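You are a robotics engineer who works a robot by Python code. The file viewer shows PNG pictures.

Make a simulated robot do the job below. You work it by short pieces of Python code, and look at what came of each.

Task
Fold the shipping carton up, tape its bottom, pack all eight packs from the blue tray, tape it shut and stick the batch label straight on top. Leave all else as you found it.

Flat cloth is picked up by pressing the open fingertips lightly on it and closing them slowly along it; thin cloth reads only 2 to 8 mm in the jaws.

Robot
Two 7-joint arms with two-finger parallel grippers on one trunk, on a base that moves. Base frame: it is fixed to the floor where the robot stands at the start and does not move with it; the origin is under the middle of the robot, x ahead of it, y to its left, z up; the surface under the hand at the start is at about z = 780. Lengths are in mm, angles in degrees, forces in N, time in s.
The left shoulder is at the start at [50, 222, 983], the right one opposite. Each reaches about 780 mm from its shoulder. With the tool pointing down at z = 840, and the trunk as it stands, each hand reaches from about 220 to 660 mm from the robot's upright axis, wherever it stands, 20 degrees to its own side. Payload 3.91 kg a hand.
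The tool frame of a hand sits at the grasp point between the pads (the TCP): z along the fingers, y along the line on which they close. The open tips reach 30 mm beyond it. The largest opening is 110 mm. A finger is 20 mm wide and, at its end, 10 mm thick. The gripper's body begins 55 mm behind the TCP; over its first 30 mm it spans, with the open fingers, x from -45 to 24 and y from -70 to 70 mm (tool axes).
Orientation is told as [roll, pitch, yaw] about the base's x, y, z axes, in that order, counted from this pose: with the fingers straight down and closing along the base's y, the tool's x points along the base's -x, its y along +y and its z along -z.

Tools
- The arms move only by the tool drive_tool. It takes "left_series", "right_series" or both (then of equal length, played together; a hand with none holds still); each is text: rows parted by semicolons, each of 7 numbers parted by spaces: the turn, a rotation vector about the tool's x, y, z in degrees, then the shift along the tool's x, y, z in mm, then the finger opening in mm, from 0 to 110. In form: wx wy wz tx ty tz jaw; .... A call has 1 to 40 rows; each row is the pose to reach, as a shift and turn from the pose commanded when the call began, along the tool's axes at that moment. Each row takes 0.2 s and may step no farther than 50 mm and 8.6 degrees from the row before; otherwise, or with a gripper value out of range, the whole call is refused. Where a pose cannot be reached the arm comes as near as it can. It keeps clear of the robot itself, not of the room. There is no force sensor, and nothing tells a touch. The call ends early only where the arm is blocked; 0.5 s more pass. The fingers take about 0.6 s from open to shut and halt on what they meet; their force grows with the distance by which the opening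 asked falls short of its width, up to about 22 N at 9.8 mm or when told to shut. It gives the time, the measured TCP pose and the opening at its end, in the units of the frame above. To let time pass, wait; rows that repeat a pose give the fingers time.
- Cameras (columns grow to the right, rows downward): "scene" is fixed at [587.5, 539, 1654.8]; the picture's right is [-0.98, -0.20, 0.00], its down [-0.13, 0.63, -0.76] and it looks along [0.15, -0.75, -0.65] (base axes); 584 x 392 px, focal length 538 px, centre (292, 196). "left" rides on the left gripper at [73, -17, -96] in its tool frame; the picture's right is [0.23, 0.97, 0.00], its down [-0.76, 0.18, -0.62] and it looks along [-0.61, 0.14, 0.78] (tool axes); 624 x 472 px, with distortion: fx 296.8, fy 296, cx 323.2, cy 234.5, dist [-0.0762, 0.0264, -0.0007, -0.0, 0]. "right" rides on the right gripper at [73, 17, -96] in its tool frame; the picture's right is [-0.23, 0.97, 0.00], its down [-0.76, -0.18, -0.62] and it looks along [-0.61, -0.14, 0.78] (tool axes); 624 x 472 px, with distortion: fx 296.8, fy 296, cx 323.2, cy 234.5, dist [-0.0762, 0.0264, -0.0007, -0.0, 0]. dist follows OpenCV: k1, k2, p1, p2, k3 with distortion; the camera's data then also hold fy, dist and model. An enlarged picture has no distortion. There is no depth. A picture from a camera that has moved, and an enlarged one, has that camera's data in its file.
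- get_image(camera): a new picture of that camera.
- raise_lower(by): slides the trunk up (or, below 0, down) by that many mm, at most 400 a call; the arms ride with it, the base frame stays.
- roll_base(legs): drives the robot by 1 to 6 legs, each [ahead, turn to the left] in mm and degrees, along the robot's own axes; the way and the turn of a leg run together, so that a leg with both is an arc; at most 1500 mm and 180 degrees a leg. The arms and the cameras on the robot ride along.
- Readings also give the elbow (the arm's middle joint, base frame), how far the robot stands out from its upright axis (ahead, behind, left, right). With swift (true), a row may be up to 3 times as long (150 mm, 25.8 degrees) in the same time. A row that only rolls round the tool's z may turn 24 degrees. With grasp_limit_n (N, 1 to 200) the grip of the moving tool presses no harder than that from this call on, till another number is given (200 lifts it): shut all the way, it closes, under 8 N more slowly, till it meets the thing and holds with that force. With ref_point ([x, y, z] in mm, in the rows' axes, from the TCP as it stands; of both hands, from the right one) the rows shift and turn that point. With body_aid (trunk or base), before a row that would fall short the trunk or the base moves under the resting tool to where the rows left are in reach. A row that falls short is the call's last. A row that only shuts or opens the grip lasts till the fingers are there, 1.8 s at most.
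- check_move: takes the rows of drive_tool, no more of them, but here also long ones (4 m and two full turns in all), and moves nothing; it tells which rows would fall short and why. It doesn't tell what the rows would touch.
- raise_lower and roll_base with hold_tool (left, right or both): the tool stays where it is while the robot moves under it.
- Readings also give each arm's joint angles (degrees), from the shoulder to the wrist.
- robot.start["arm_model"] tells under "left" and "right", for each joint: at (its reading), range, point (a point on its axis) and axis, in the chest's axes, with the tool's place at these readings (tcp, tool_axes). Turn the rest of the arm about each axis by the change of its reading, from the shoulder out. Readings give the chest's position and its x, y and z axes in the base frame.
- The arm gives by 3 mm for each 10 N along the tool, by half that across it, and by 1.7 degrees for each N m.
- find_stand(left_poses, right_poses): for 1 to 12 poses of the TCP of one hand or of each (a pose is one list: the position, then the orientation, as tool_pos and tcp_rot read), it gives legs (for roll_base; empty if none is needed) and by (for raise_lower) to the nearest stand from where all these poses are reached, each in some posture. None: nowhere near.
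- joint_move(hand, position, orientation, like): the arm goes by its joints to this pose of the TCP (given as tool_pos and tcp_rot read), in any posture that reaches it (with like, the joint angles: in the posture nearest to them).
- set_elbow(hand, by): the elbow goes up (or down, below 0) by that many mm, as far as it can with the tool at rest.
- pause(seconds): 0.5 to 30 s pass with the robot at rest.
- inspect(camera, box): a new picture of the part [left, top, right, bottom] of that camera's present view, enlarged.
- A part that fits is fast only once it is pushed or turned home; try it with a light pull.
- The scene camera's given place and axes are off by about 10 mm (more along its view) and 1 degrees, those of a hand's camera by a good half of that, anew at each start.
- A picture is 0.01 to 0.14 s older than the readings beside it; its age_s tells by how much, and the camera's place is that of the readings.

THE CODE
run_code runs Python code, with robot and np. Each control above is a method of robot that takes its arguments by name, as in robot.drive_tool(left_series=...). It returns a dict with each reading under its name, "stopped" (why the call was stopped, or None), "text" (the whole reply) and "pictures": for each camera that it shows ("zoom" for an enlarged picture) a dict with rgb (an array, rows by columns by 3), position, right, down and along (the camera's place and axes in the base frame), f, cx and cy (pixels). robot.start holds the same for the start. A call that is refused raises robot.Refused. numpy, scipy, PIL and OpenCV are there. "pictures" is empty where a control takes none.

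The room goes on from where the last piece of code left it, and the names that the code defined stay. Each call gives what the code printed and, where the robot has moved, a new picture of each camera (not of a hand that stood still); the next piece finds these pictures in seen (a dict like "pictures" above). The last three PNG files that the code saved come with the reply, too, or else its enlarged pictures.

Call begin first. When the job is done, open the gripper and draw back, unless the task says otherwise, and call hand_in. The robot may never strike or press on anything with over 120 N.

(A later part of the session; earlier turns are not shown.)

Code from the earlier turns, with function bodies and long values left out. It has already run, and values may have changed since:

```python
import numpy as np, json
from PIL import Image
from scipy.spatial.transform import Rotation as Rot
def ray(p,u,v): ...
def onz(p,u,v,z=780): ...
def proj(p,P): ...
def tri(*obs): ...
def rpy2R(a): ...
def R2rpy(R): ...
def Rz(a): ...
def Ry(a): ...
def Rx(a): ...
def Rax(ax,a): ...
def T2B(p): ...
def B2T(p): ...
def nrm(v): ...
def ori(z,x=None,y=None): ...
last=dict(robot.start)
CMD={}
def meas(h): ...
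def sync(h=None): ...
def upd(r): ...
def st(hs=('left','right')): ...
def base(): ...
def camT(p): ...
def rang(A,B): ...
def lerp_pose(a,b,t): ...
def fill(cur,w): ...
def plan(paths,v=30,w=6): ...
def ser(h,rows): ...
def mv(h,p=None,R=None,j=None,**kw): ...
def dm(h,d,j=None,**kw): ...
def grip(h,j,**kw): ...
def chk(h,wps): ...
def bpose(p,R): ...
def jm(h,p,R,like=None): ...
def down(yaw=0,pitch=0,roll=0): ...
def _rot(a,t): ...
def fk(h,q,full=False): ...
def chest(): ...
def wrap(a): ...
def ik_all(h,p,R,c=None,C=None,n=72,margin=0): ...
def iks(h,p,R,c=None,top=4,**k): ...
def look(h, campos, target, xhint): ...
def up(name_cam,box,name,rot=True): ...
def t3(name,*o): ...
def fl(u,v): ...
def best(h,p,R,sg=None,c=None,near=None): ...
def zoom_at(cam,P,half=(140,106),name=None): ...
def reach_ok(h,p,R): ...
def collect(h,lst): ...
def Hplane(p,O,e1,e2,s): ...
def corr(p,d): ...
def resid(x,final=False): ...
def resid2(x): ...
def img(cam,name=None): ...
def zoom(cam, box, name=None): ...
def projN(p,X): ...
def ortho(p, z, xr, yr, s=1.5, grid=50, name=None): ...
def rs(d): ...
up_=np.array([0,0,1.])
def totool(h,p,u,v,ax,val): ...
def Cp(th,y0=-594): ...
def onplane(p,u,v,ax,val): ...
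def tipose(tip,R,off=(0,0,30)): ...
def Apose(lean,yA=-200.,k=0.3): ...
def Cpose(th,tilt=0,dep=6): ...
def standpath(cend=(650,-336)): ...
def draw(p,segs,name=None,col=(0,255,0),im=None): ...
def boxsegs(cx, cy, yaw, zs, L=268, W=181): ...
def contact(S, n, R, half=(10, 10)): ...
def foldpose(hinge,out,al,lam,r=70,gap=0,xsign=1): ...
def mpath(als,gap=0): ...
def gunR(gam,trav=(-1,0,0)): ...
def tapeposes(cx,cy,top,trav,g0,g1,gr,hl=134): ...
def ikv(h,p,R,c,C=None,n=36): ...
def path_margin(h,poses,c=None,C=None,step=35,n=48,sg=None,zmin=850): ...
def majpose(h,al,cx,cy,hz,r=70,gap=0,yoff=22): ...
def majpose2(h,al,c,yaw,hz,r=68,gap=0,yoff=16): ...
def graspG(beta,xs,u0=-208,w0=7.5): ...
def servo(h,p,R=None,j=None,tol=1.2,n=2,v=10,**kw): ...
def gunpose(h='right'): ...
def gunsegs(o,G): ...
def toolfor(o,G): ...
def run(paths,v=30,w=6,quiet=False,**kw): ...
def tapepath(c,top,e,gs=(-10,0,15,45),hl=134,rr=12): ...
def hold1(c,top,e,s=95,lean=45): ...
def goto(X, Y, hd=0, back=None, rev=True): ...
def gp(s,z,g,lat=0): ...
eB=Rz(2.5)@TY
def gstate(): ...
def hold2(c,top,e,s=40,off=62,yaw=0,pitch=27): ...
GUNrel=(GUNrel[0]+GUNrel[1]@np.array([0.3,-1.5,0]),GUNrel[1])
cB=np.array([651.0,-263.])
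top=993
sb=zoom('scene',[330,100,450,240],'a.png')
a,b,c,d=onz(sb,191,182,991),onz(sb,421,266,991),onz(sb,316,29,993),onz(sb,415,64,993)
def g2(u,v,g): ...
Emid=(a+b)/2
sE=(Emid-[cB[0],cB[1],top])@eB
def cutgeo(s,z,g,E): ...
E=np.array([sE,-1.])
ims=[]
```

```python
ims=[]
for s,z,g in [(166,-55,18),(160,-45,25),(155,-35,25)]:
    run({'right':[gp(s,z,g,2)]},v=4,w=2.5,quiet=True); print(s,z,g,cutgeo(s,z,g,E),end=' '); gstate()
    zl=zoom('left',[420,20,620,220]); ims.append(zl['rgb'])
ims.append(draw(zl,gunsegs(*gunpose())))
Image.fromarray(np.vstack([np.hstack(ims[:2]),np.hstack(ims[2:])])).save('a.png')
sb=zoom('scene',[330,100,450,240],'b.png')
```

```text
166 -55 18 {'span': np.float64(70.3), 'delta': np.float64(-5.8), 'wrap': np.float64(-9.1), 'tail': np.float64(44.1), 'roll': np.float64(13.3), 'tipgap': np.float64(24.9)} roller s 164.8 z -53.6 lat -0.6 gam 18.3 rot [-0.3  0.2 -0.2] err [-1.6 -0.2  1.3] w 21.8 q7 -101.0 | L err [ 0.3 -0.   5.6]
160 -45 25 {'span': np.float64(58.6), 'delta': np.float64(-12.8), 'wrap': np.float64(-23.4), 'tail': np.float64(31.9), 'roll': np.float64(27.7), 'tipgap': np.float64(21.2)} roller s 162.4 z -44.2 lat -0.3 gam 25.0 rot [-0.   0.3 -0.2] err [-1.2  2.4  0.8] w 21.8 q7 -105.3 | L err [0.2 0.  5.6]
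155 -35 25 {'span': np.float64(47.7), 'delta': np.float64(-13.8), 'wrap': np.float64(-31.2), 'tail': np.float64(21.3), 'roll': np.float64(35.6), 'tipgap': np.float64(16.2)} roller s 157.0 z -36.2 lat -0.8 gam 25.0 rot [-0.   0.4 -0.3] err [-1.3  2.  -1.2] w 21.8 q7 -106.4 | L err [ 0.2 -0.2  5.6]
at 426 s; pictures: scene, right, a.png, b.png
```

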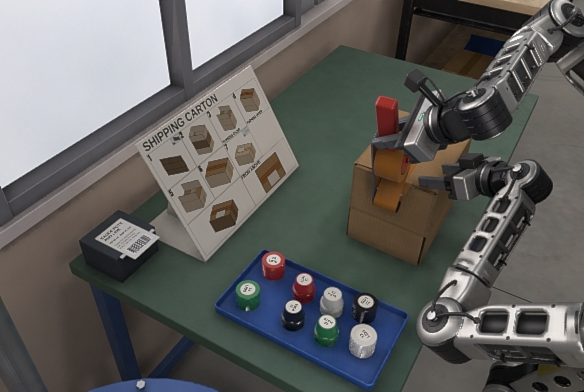

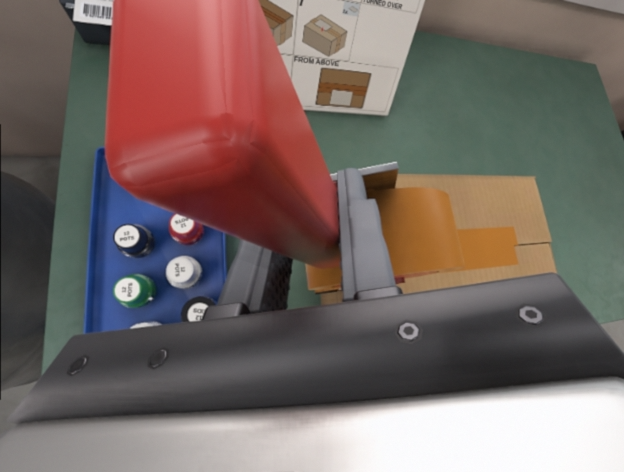

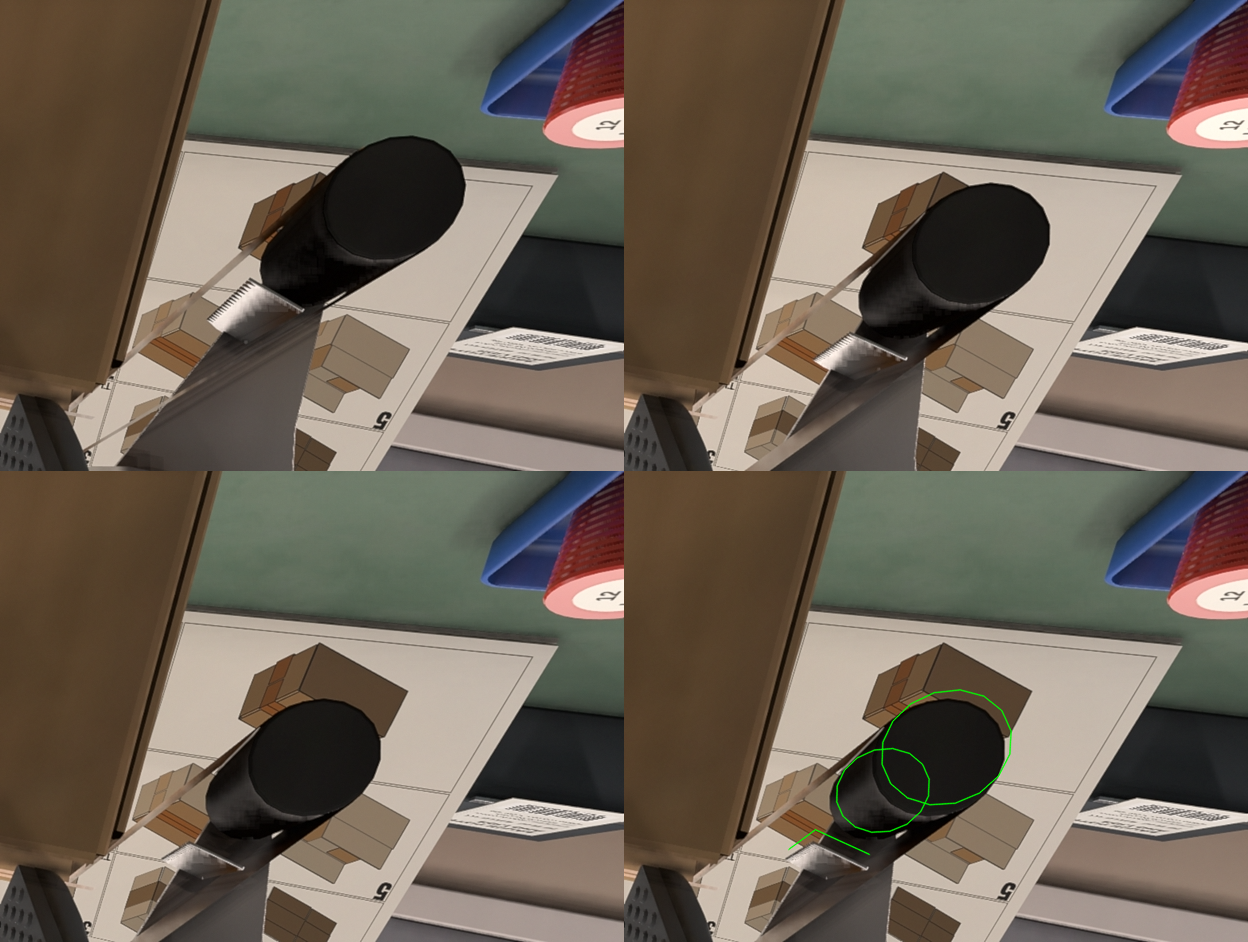

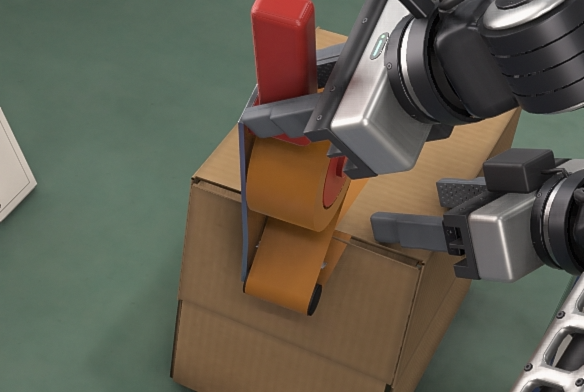

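```python
GUNrel=(GUNrel[0]+GUNrel[1]@np.array([-1.4,2.5,0]),GUNrel[1])
def sz(p,u,v,w=24):
    o,G=gunpose(); O,d=ray(p,u,v); n=G[:,2]; X=O+d*((o+n*w-O)@n)/(d@n); r=X-[cB[0],cB[1],top]; return np.array([r@eB,r[2]])
print(sz(zl,255,256),sz(zl,112,372),sz(zl,192,372),sz(zl,316,287,27.5)); gstate()
E=np.array([121.5,-1.])
ims=[]
for s,z,g in [(152,-52,22),(150,-55,15),(150,-54,8),(151,-51,0)]:
    run({'right':[gp(s,z,g,2)]},v=4,w=2.5,quiet=True); print(s,z,g,{k:float(v) for k,v in cutgeo(s,z,g,E).items()},end=' '); gstate()
    zl=zoom('left',[420,20,620,220]); ims.append(zl['rgb'])
Image.fromarray(np.vstack([np.hstack(ims[:2]),np.hstack(ims[2:])])).save('a.png')
```

```text
[144.7 -39.4] [122.5 -10.1] [139.1 -13.3] [157.  -33.9]
roller s 155.4 z -33.9 lat -0.8 gam 25.0 rot [-0.   0.4 -0.3] err [-1.3  2.  -1.2] w 21.8 q7 -106.4 | L err [ 0.2 -0.2  5.6]
152 -52 22 {'span': 58.2, 'delta': 2.1, 'wrap': 3.6, 'tail': 33.5, 'roll': 15.7, 'tipgap': 10.2} roller s 152.8 z -51.4 lat -0.4 gam 22.0 rot [-0.   0.4 -0.2] err [-1.   0.7  0.6] w 21.8 q7 -102.7 | L err [ 0.3 -0.3  5.6]
150 -55 15 {'span': 59.9, 'delta': 11.8, 'wrap': 19.2, 'tail': 38.0, 'roll': 8.4, 'tipgap': 6.0} roller s 154.4 z -50.4 lat 1.1 gam 14.7 rot [ 0.3  0.1 -0.2] err [-0.6  3.2  4.7] w 21.8 q7 -99.8 | L err [-0.1  0.3  5.6]
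150 -54 8 {'span': 59.0, 'delta': 18.5, 'wrap': 29.3, 'tail': 39.6, 'roll': 4.7, 'tipgap': 4.2} roller s 158.8 z -44.9 lat 1.1 gam 6.6 rot [ 1.4 -0.4  0.1] err [-2.8  3.7  9. ] w 22.4 q7 -97.6 | L err [-0.7 -0.1  5.8]
151 -51 0 {'span': 56.8, 'delta': 24.7, 'wrap': 38.3, 'tail': 40.1, 'roll': 0.3, 'tipgap': 3.5} roller s 159.9 z -37.6 lat 2.6 gam -1.3 rot [ 1.3 -1.1  0.2] err [-3.4  4.1 12.6] w 23.3 q7 -95.9 | L err [-0.8  0.   5.8]
at 432 s; pictures: scene, right, a.png
```

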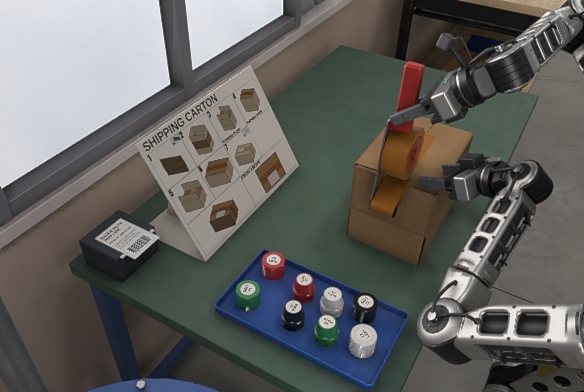

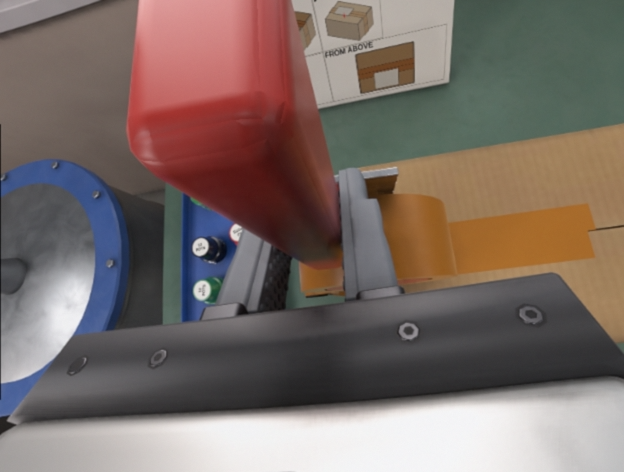

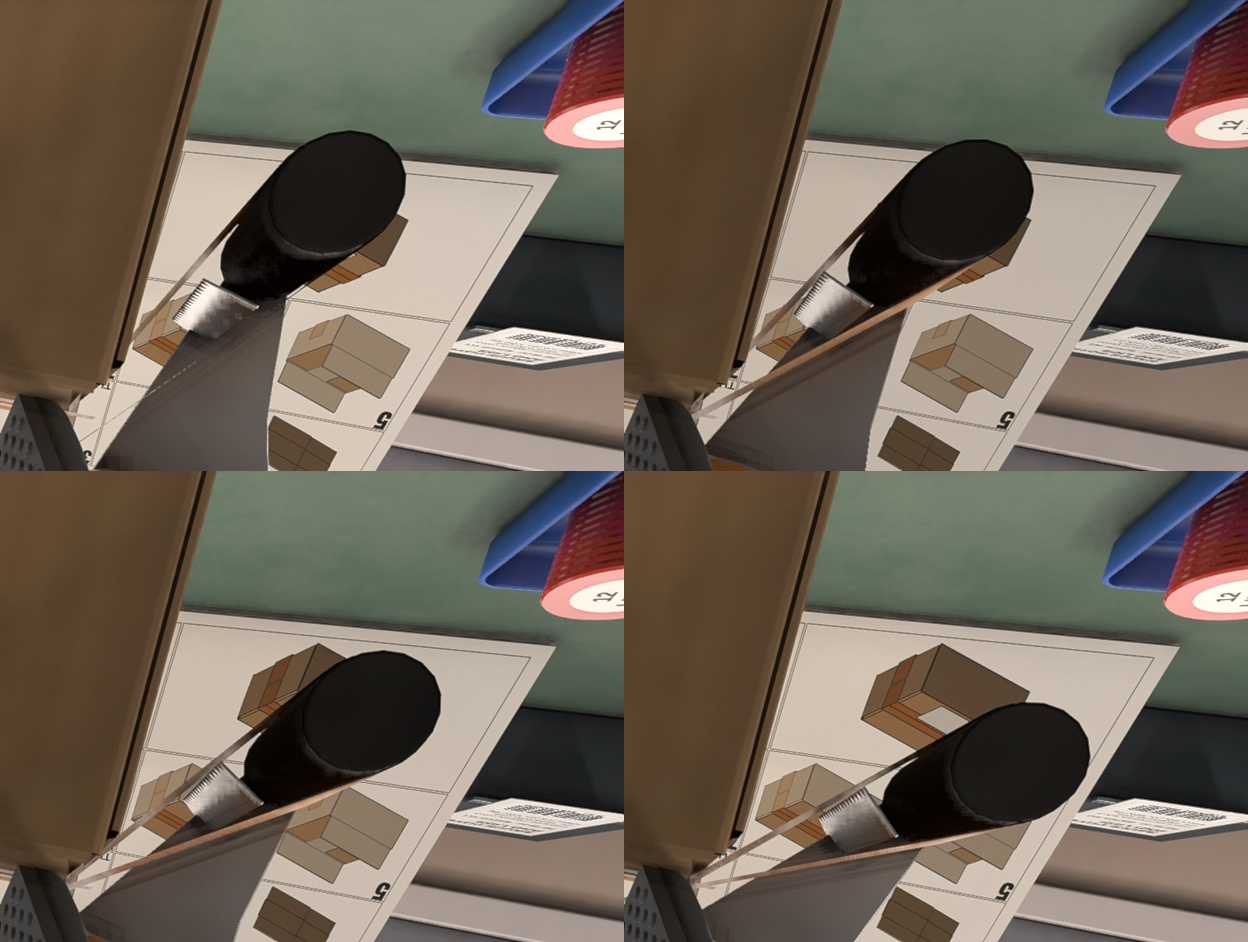

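```python
zoom('left',[440,90,540,200],'c.png')
for s,z,g in [(160,-36,0),(162,-25,5)]:
    run({'right':[gp(s,z,g,2)]},v=4,w=2.5,quiet=True); gstate()
zl=zoom('left',[330,60,620,330],'a.png'); sb=zoom('scene',[350,120,440,230]); draw(sb,gunsegs(*gunpose()),'b.png');
```

```text
roller s 157.1 z -35.5 lat 1.2 gam 0.5 rot [-0.5  0.3 -0.3] err [ 0.2 -1.2  0.8] w 21.8 q7 -97.4 | L err [-0.6  0.2  5.3]
roller s 160.9 z -23.4 lat 1.3 gam 5.2 rot [-0.2  0.2 -0.3] err [ 0.1 -0.5  1.6] w 21.8 q7 -99.6 | L err [-0.6  0.2  5.3]
at 435 s; pictures: scene, right, c.png, a.png, b.png
```

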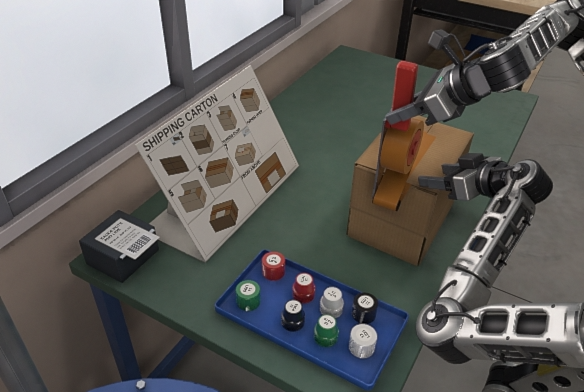

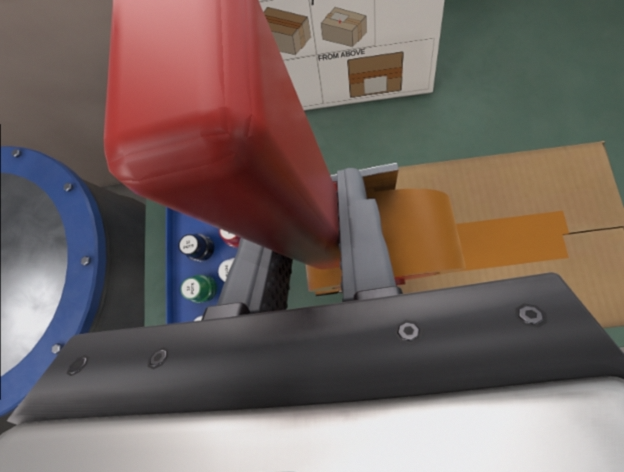

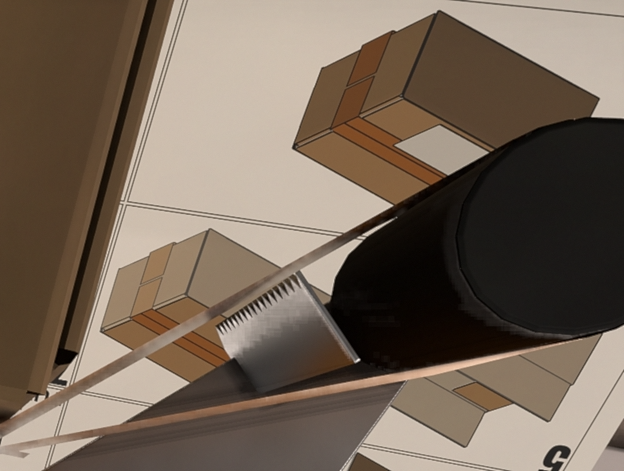

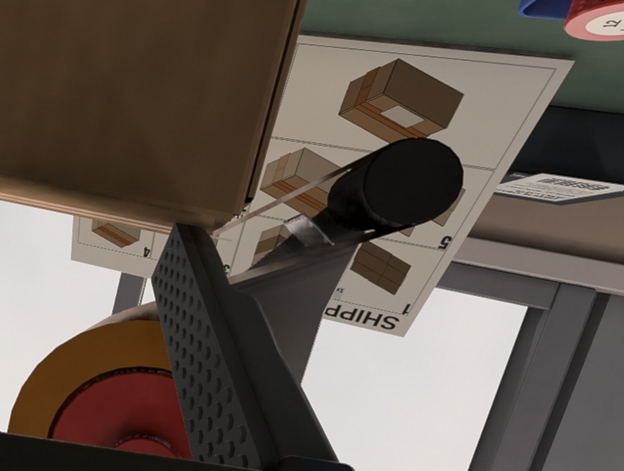

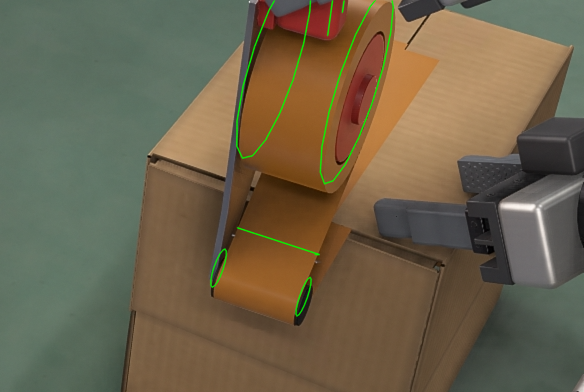

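```python
ims=[]
for z in (-32,-38,-42,-46):
    run({'right':[gp(160,z,5,2)]},v=3,w=2.5,quiet=True); print(z,end=' '); gstate()
    zl=zoom('left',[300,60,620,330]); ims.append(draw(zl,gunsegs(*gunpose())))
    if (meas('right')[0]-CMD['right'][0])[2]>4: break
ims+=[ims[-1]]*(4-len(ims))
Image.fromarray(np.vstack([np.hstack(ims[:2]),np.hstack(ims[2:])])).save('a.png')
sb=zoom('scene',[350,120,440,230],'b.png')
```

```text
-32 roller s 160.6 z -31.4 lat 1.1 gam 5.0 rot [-0.   0.2 -0.2] err [-0.2  0.7  0.6] w 21.8 q7 -98.8 | L err [-0.6  0.2  5.3]
-38 roller s 161.0 z -36.9 lat 1.6 gam 5.0 rot [-0.   0.2 -0.2] err [0.3 1.2 1.1] w 21.8 q7 -98.2 | L err [-0.6  0.2  5.3]
-42 roller s 160.6 z -42.7 lat 1.1 gam 5.0 rot [-0.   0.2 -0.2] err [-0.2  0.7 -0.7] w 21.8 q7 -97.7 | L err [-0.6  0.2  5.3]
-46 roller s 161.1 z -42.2 lat 0.8 gam 5.3 rot [-0.3  0.1 -0.1] err [-0.9  2.   3.9] w 21.8 q7 -97.4 | L err [-0.8  0.2  5.2]
at 439 s; pictures: scene, right, a.png, b.png
```

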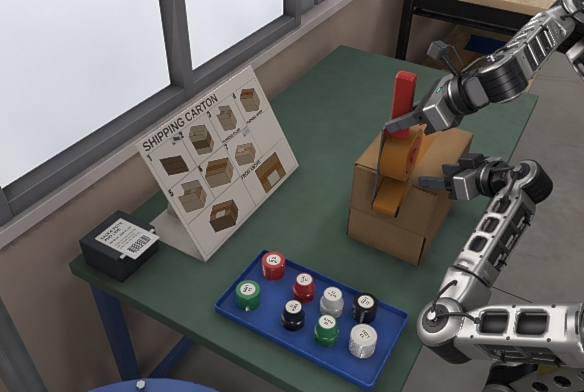

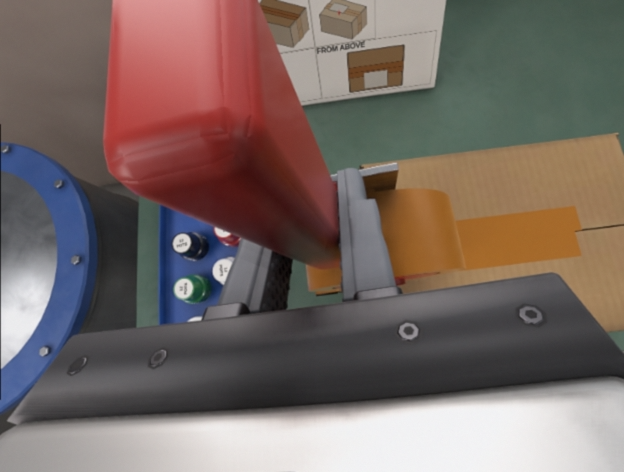

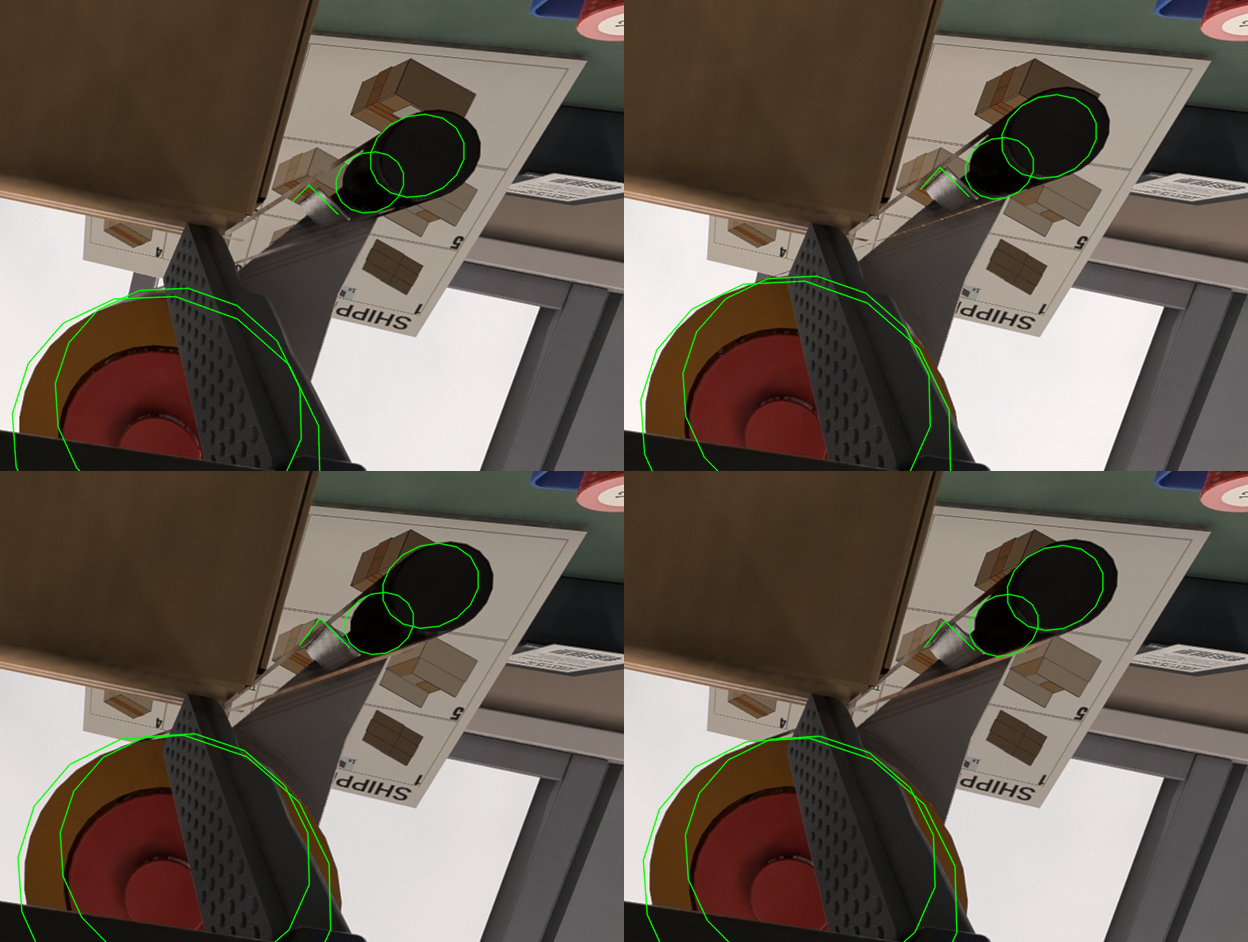

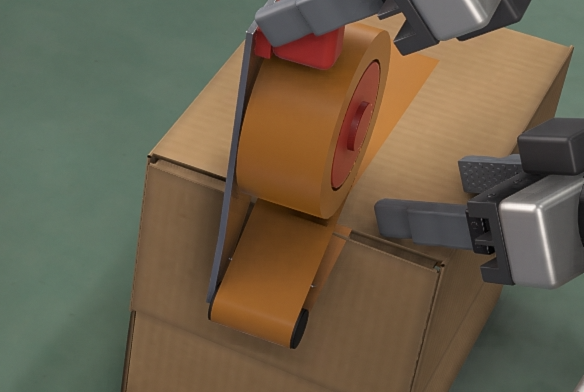

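```python
run({'right':[gp(160,-30,5,2)]},v=3,w=2.5,quiet=True); gstate()
zl=zoom('left',[405,105,555,225],'a.png')
```

```text
roller s 159.5 z -29.3 lat -0.3 gam 5.0 rot [-0.   0.2 -0.1] err [-1.5 -0.5  0.7] w 21.8 q7 -99.1 | L err [-0.6  0.2  5.3]
at 440 s; pictures: scene, right, a.png
```

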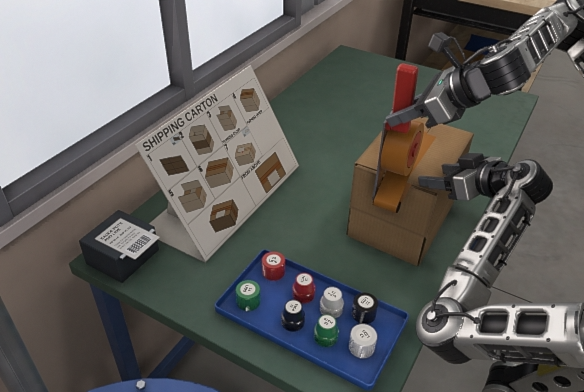

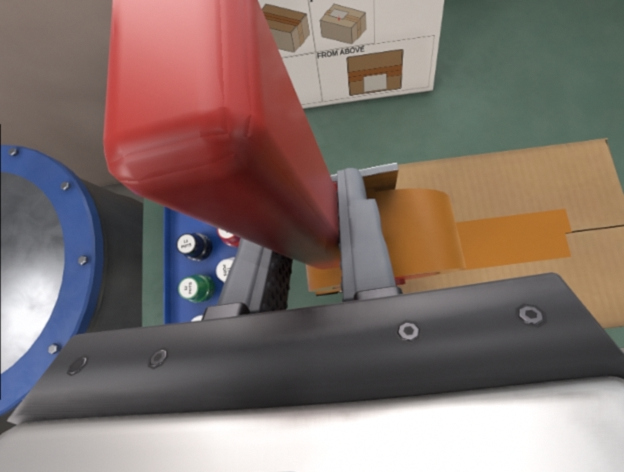

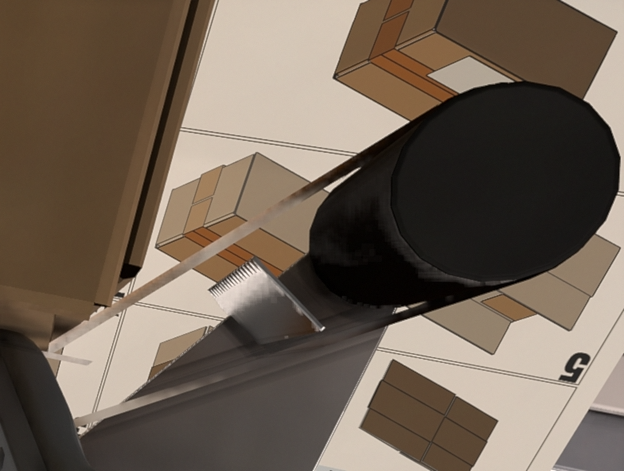

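```python
def guv(p,u,v,w):
    o,G=gunpose(); O,d=ray(p,u,v); O=G.T@(O-o); d=G.T@d; X=O+d*(w-O[2])/d[2]; return X[:2]
for W0 in (0,5):
  print('w shift',W0)
  for n,(u,v,w) in dict(rollerN=(507,183,27.5),tipN=(256,259,25),tipF=(208,290,-25),rootN=(324,329,25),plate1=(308,253,-26),plate2=(228,318,-26),plate3=(122,405,-26),plateLead1=(392,322,-26),plateLead2=(316,470,-26),tapeN1=(420,118,24),tapeN2=(50,345,24),tapeF=(52,352,-24),top_end=(92,363,-24)).items():
    q=guv(zl,u,v,w+W0); print(n,q,'sz',sz(zl,u,v,w+W0))
```

```text
w shift 0
rollerN [ 0.4 -4. ] sz [163.5 -30. ]
tipN [-10.9  22.1] sz [138.5 -16.4]
tipF [-10.4  22.9] sz [137.6 -17.1]
rootN [-19.2  12.4] sz [148.9  -9. ]
plate1 [-2.5  8.1] sz [151.6 -26.2]
plate2 [-14.8  18.7] sz [142.1 -13. ]
plate3 [-32.3  33.6] sz [128.7   5.7]
plateLead1 [-12.7  -6.7] sz [167.2 -17.3]
plateLead2 [-39.3   0.2] sz [162.7   9.7]
tapeN1 [8.5 6.1] sz [152.8 -37.2]
tapeN2 [-25.2  46.5] sz [115.4  -0. ]
tapeF [-24.3  47.3] sz [114.4  -1.1]
top_end [-25.4  40. ] sz [121.8  -0.6]
w shift 5
rollerN [-0.6 -2.6] sz [162.2 -28.9]
tipN [-11.6  22.7] sz [138.  -15.7]
tipF [-10.9  23.3] sz [137.2 -16.5]
rootN [-19.6  13.3] sz [148.1  -8.5]
plate1 [-3.2  8.9] sz [150.9 -25.5]
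plate2 [-15.2  19.2] sz [141.6 -12.6]
plate3 [-32.3  33.8] sz [128.6   5.7]
plateLead1 [-13.2  -5.6] sz [166.2 -16.8]
plateLead2 [-39.1   1.2] sz [161.7   9.7]
tapeN1 [7.3 7.1] sz [151.8 -35.8]
tapeN2 [-25.4  46.4] sz [115.6   0.2]
tapeF [-24.5  47.2] sz [114.6  -0.9]
top_end [-25.6  40.1] sz [121.7  -0.4]
at 440 s; pictures: none, as the robot has not moved
```

```python
GUNrel=(GUNrel[0]+GUNrel[1]@np.array([0,-3.0,2.5]),GUNrel[1])
def rotx(): return np.degrees(Rot.from_matrix(meas('right')[1]@CMD['right'][1].T).as_rotvec())[0]
chk('right',[gp(s,z,g,0) for s,z,g in [(150,-20,30),(142,-14,57),(120,-14,57),(120,-50,57)]])
run({'right':[gp(152,-22,30,0),gp(142,-14,56,0)]},v=6,w=3,quiet=True); gstate()
for s in (134,130,126,122):
    run({'right':[gp(s,-14,56,0)]},v=3,quiet=True); print(s,end=' '); gstate()
    if rotx()>1.3 or last['right_width']>22.3: break
SW=s
zl=zoom('left',[390,105,540,225],'a.png'); zoom('scene',[330,100,450,240],'b.png');
```

```text
every row is in reach
roller s 143.0 z -14.3 lat -0.5 gam 55.8 rot [ 0.1  0.2 -0.2] err [0.5 0.6 0.1] w 21.8 q7 -129.2 | L err [-0.6  0.2  5.3]
134 roller s 135.0 z -15.4 lat -1.9 gam 55.8 rot [ 0.1  0.2 -0.3] err [-0.7  0.6 -1. ] w 21.8 q7 -128.3 | L err [-0.6  0.2  5.3]
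130 roller s 130.7 z -15.1 lat -0.6 gam 55.8 rot [ 0.2  0.2 -0.3] err [ 0.4  0.2 -0.5] w 21.8 q7 -127.9 | L err [-0.5  0.2  5.3]
126 roller s 130.0 z -15.1 lat -1.5 gam 55.2 rot [ 0.8  0.2 -0.1] err [-1.   2.   0.9] w 22.0 q7 -127.2 | L err [-0.5  0.5  5.3]
122 roller s 127.5 z -15.4 lat -0.6 gam 55.2 rot [ 0.8  0.2 -0.1] err [-0.2  3.6  0.6] w 22.8 q7 -127.0 | L err [-0.5  0.5  5.3]
at 450 s; pictures: scene, right, a.png, b.png
```

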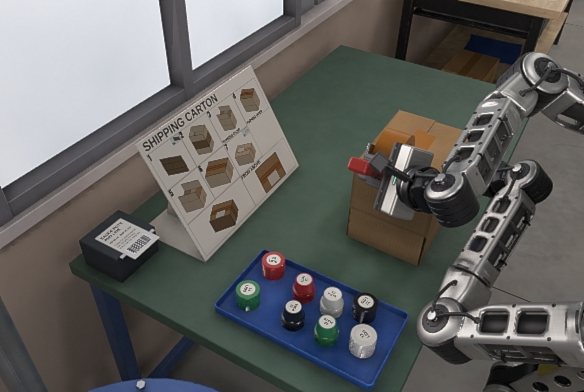

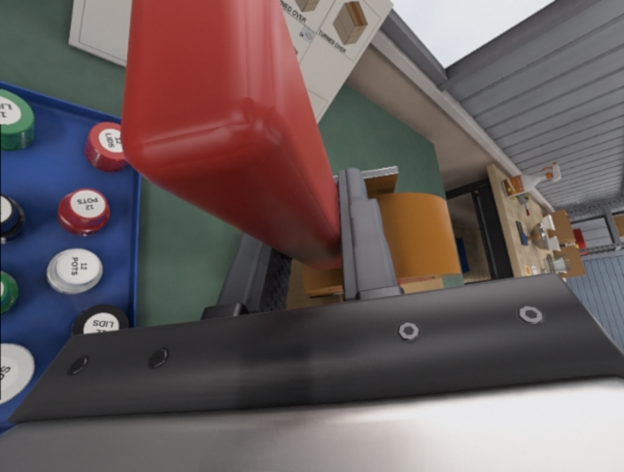

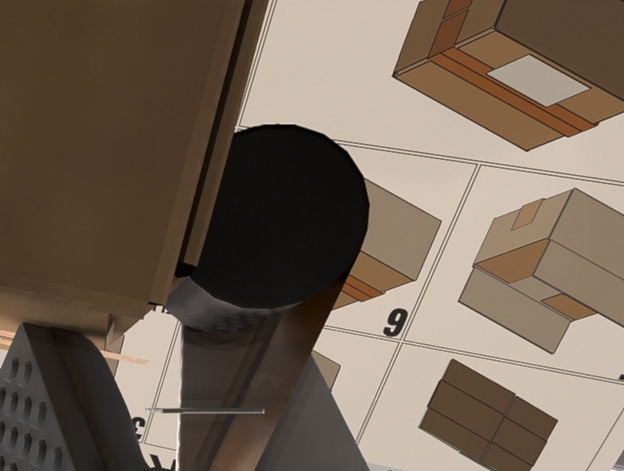

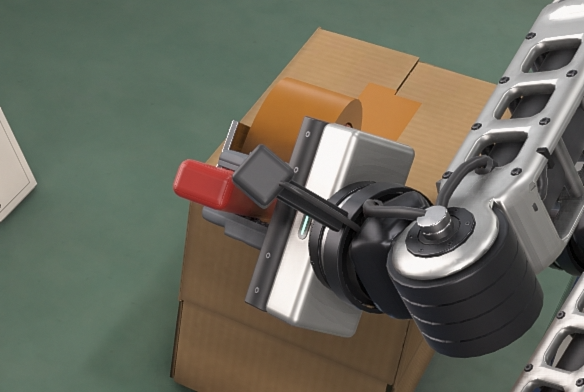

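```python
upd(robot.pause(seconds=2))
for s,z,g in [(123,-24,56),(123,-36,56),(132,-36,56),(142,-40,56),(155,-44,56)]:
    run({'right':[gp(s,z,g,0)]},v=3,quiet=True); print(s,z,end=' '); gstate()
zl=zoom('left',[400,50,600,230],'a.png')
```

```text
123 -24 roller s 126.8 z -25.1 lat -0.8 gam 55.4 rot [ 0.6  0.2 -0. ] err [-0.5  2.2  0.5] w 22.8 q7 -126.2 | L err [-0.6  0.4  5.3]
123 -36 roller s 125.4 z -36.5 lat -1.1 gam 55.3 rot [0.7 0.2 0. ] err [-0.7  0.7  1.3] w 22.8 q7 -124.9 | L err [-0.6  0.4  5.3]
132 -36 roller s 131.9 z -34.8 lat -1.5 gam 56.3 rot [-0.3  0.2 -0.2] err [-0.5  0.7  0.3] w 22.8 q7 -126.3 | L err [-0.5  0.2  5.3]
142 -40 roller s 143.3 z -39.3 lat -2.2 gam 56.1 rot [-0.1  0.1 -0.3] err [-1.2  1.6  0.4] w 22.8 q7 -127.8 | L err [-0.5  0.1  5.3]
!! right hand out of reach, approached as far as the arm can : row 4 (row 4: joint 2, 6 at its end (1 is at the shoulder); short by 5.0 mm and 0.0 degrees)
right p [ 634.8   34.2 1093.9] err [0. 0. 0.] aerr 0.0 z [0.79, -0.5, -0.36] x [0.61, 0.67, 0.43] w 22.5 q [101, -23, -99, 68, 43, -115, -132] elb [462, -156, 1199]
Traceback (most recent call last):
  File "code106", line 4, in <module>
    run({'right':[gp(s,z,g,0)]},v=3,quiet=True); print(s,z,end=' '); gstate()
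    ~~~^^^^^^^^^^^^^^^^^^^^^^^^^^^^^^^^^^^^^^^^
  File "code72", line 16, in run
    raise RuntimeError('move ended early')
RuntimeError: move ended early
at 457 s; pictures: scene, right
```

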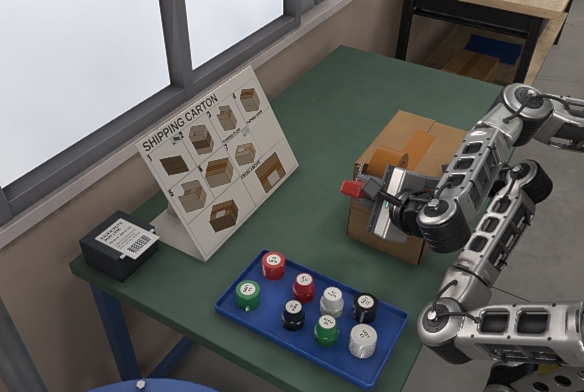

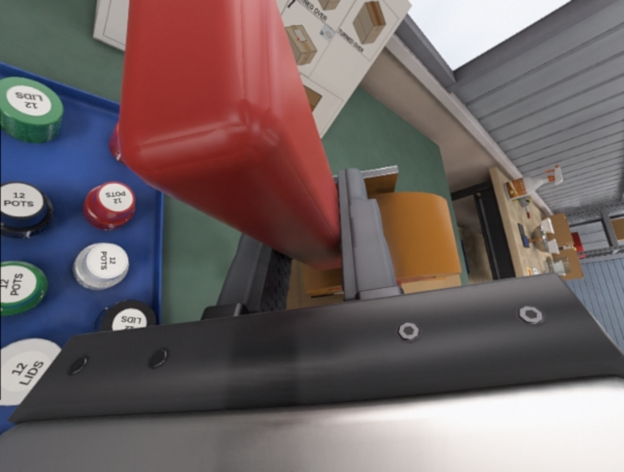

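```python
zl=zoom('left',[400,50,600,230],'a.png'); draw(zl,gunsegs(*gunpose()),'b.png'); gstate()
```

```text
roller s 147.1 z -42.0 lat -1.0 gam 56.0 rot [0. 0. 0.] err [0. 0. 0.] w 22.5 q7 -131.5 | L err [-0.5  0.2  5.2]
at 457 s; pictures: a.png, b.png
```

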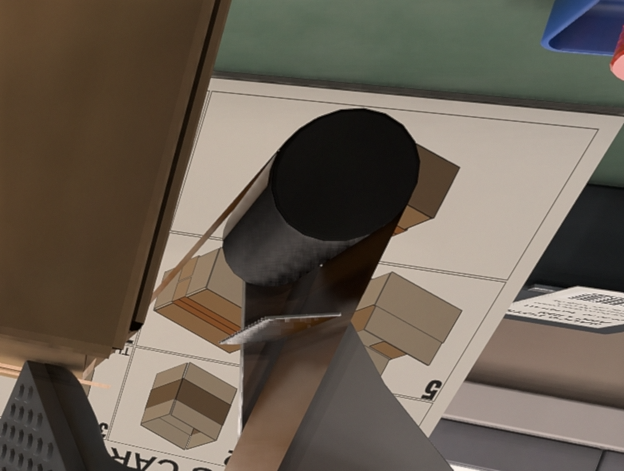

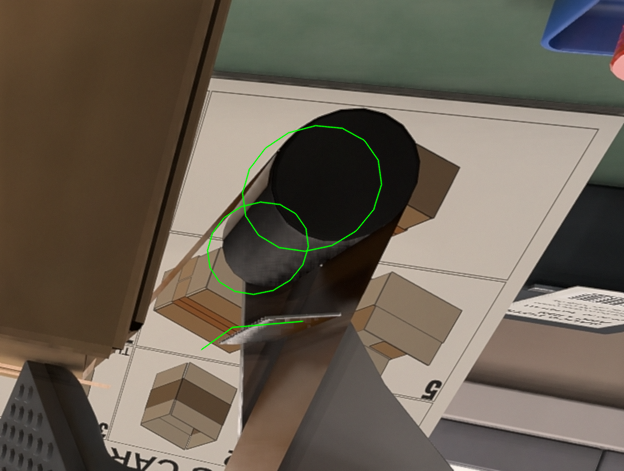

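```python
def gp(s,z,g,lat=0,tw=0):
    return toolfor(np.array([cB[0],cB[1],top])+eB*s+up_*z+np.cross(eB,up_)*lat,gunR(g,Rz(tw)@eB))
A0=np.array([114.5,-0.5])
def cutpose(t,eps,dl):
    e=np.radians(eps); o=A0+t*np.array([np.cos(e),-np.sin(e)])+12*np.array([np.sin(e),np.cos(e)]); return o[0],o[1],eps-46.7-dl
run({'right':[gp(150,-30,35,0),gp(156,-22,10,0,7)]},v=6,w=3,quiet=True)
s,z,g=cutpose(48,42,-12); run({'right':[gp(s,z,g,0,15)]},v=6,w=3,quiet=True); gstate()
zl=zoom('left',[400,90,600,240],'a.png'); draw(zl,gunsegs(*gunpose()),'b.png');
```

```text
roller s 158.7 z -25.8 lat -0.3 gam 7.3 rot [-0.3  0.4 -0.1] err [ 1.   1.4 -2.1] w 21.8 q7 -116.9 | L err [-0.5  0.2  5.3]
at 464 s; pictures: scene, right, a.png, b.png
```

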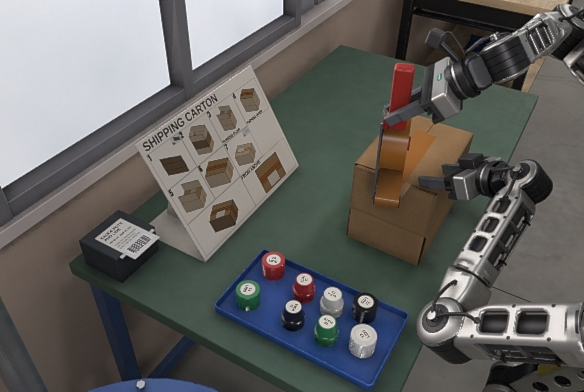

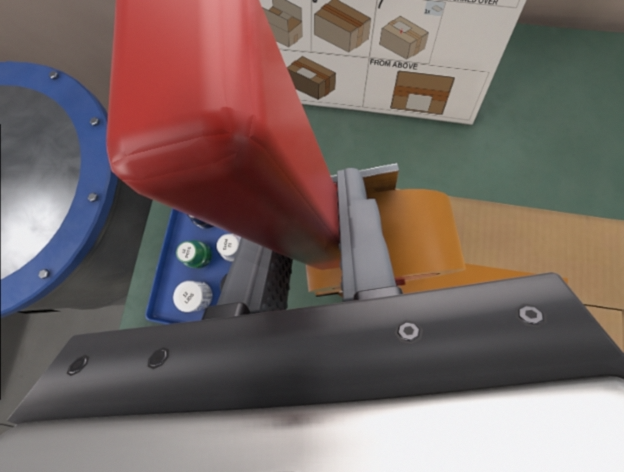

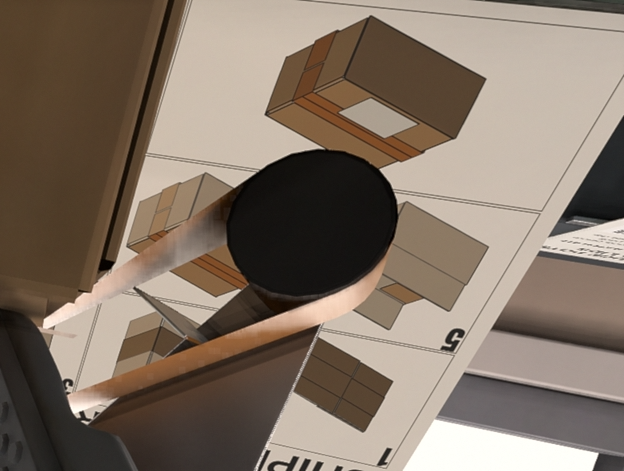

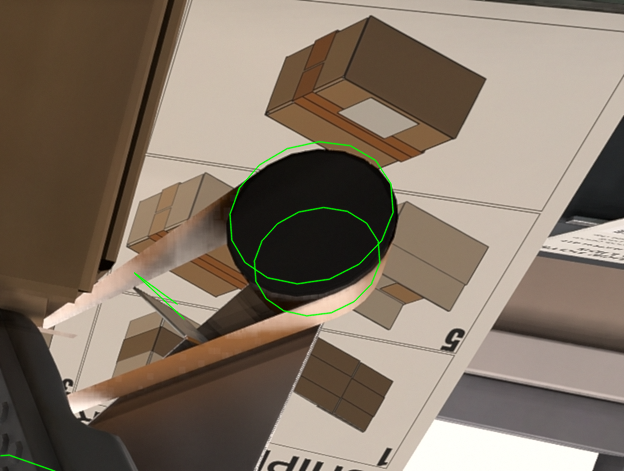

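```python
GUNrel=(GUNrel[0]+GUNrel[1]@np.array([-1.7,0,0]),GUNrel[1])
ims=[]
for t,eps,dl in [(48,43,-3),(48,44,4),(48,46,10),(48,49,16)]:
    s,z,g=cutpose(t,eps,dl); run({'right':[gp(s,z,g,0,15)]},v=3,w=2,quiet=True); print(dl,end=' '); gstate()
    ims.append(zoom('left',[400,90,560,240])['rgb'])
    if (meas('right')[0]-CMD['right'][0])[2]>3.5: break
ims+=[ims[-1]*0]*(4-len(ims))
Image.fromarray(np.vstack([np.hstack(ims[:2]),np.hstack(ims[2:])])).save('a.png')
```

```text
-3 roller s 158.9 z -25.4 lat 0.7 gam -0.4 rot [-0.3  0.3  0.1] err [ 1.9  2.  -0.8] w 21.8 q7 -117.9 | L err [-0.6  0.1  5.3]
4 roller s 159.6 z -23.6 lat -0.5 gam -6.9 rot [ 0.4  0.1 -0.2] err [-0.4  0.8  1.2] w 21.8 q7 -118.9 | L err [-0.8  0.4  5.2]
10 roller s 160.9 z -20.7 lat 0.4 gam -11.5 rot [ 1.2  0.2 -0.3] err [0.6 0.4 4.5] w 22.1 q7 -119.6 | L err [-1.2  0.3  5.2]
at 470 s; pictures: scene, right, a.png
```

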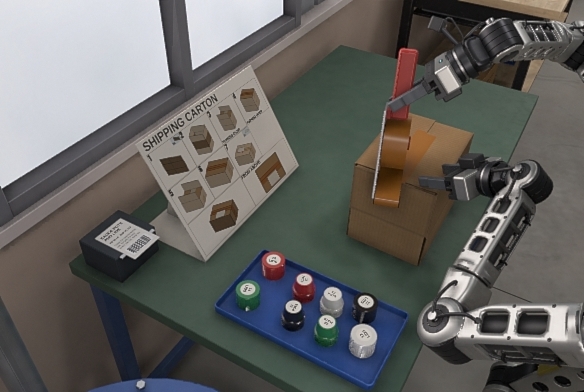

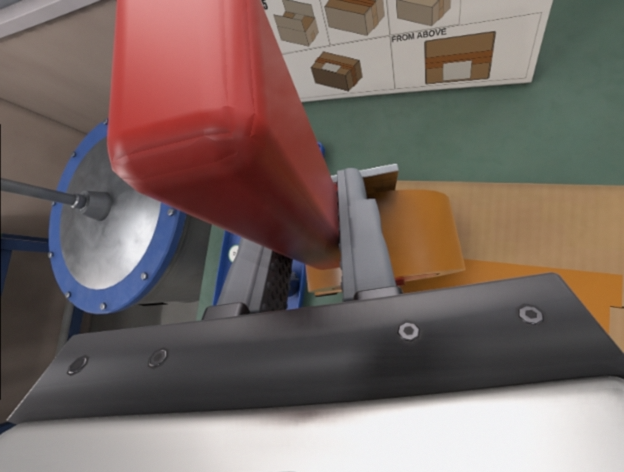

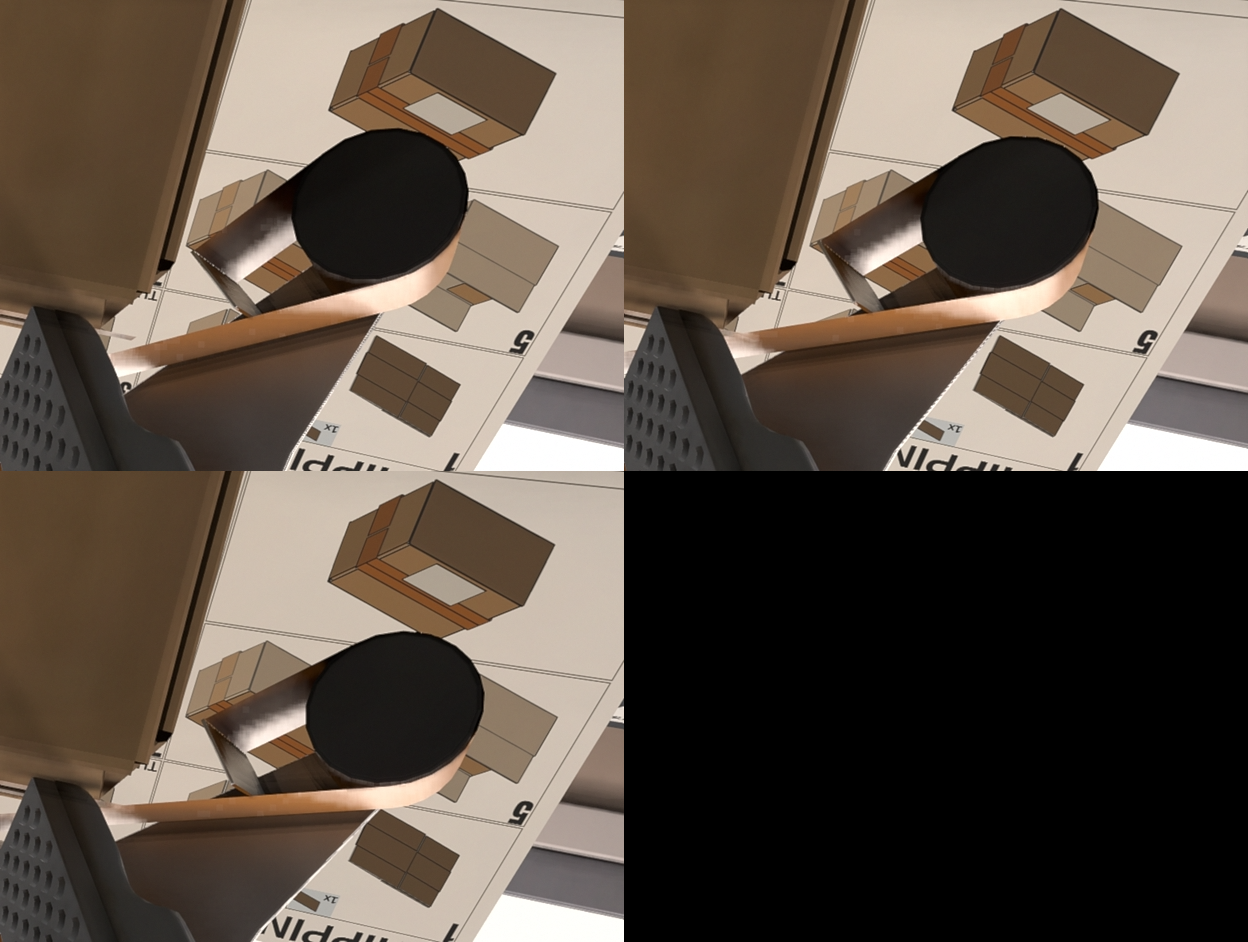

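```python
run({'right':[gp(172,-5,-5,0,10),gp(165,50,0,0,0),gp(-60,90,0,0,0)]},v=15,w=3,quiet=True); gstate()
sb=zoom('scene',[340,100,480,240],'a.png'); zoom('scene',[360,150,420,210],'b.png');
```

```text
roller s -58.8 z 89.3 lat 1.8 gam -0.2 rot [0.2 0.1 0.2] err [ 2.2  0.5 -0.8] w 21.7 q7 -141.1 | L err [-0.5  0.   5.2]
at 476 s; pictures: scene, right, a.png, b.png
```

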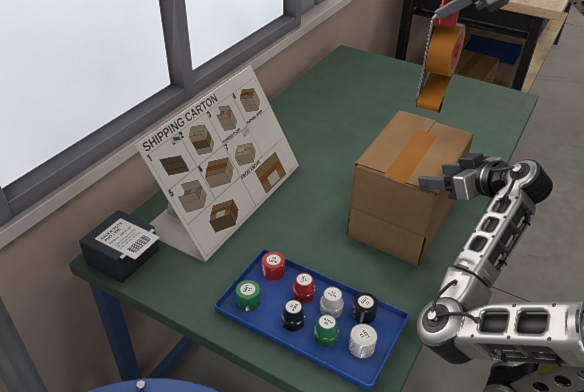

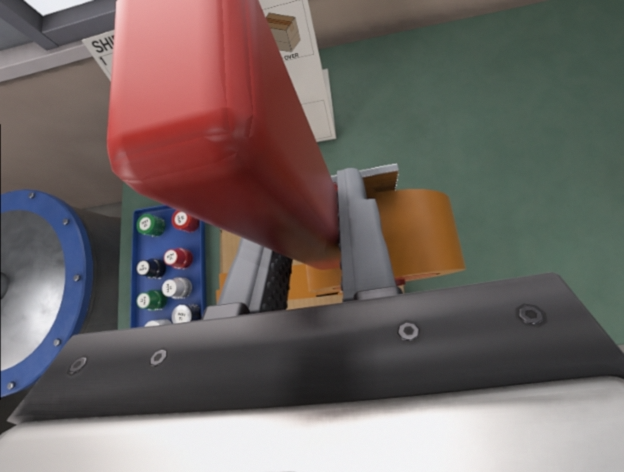

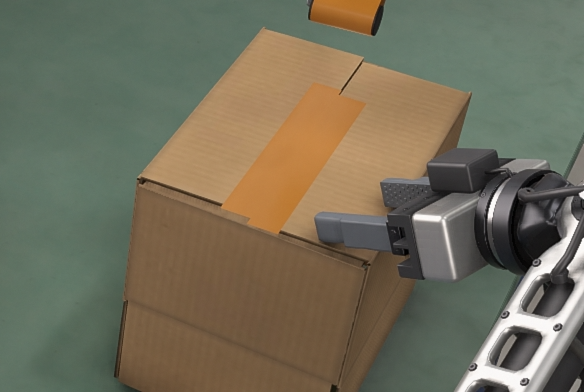

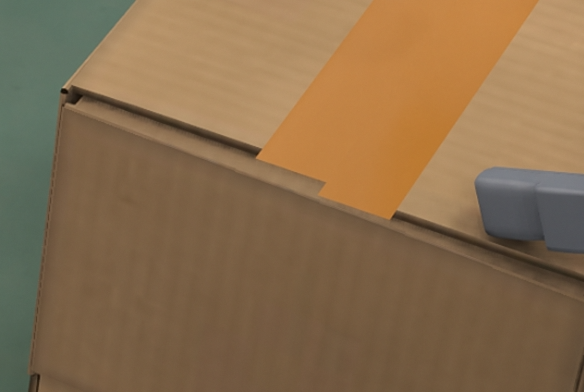

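```python
run({'left':[(CMD['left'][0]+[0,0,14],),(CMD['left'][0]+[-25,20,45],)]},v=6)
upd(robot.pause(seconds=3))
sb=zoom('scene',[340,100,480,240],'a.png'); zl=zoom('left',[60,60,560,260],'b.png')
ortho(sb,993,(520,800),(-440,-100),s=2.5,grid=20,name='c.png');
```

```text
left p [ 536.1 -160.8 1056.1] err [ 0.3 -0.4 -0.6] aerr 0.2 z [0.8, -0.33, -0.5] x [-0.46, 0.19, -0.87] w 59.9 q [51, -2, -66, 124, 2, -106, 53] elb [439, 123, 973]
at 482 s; pictures: scene, left, a.png, b.png, c.png
```

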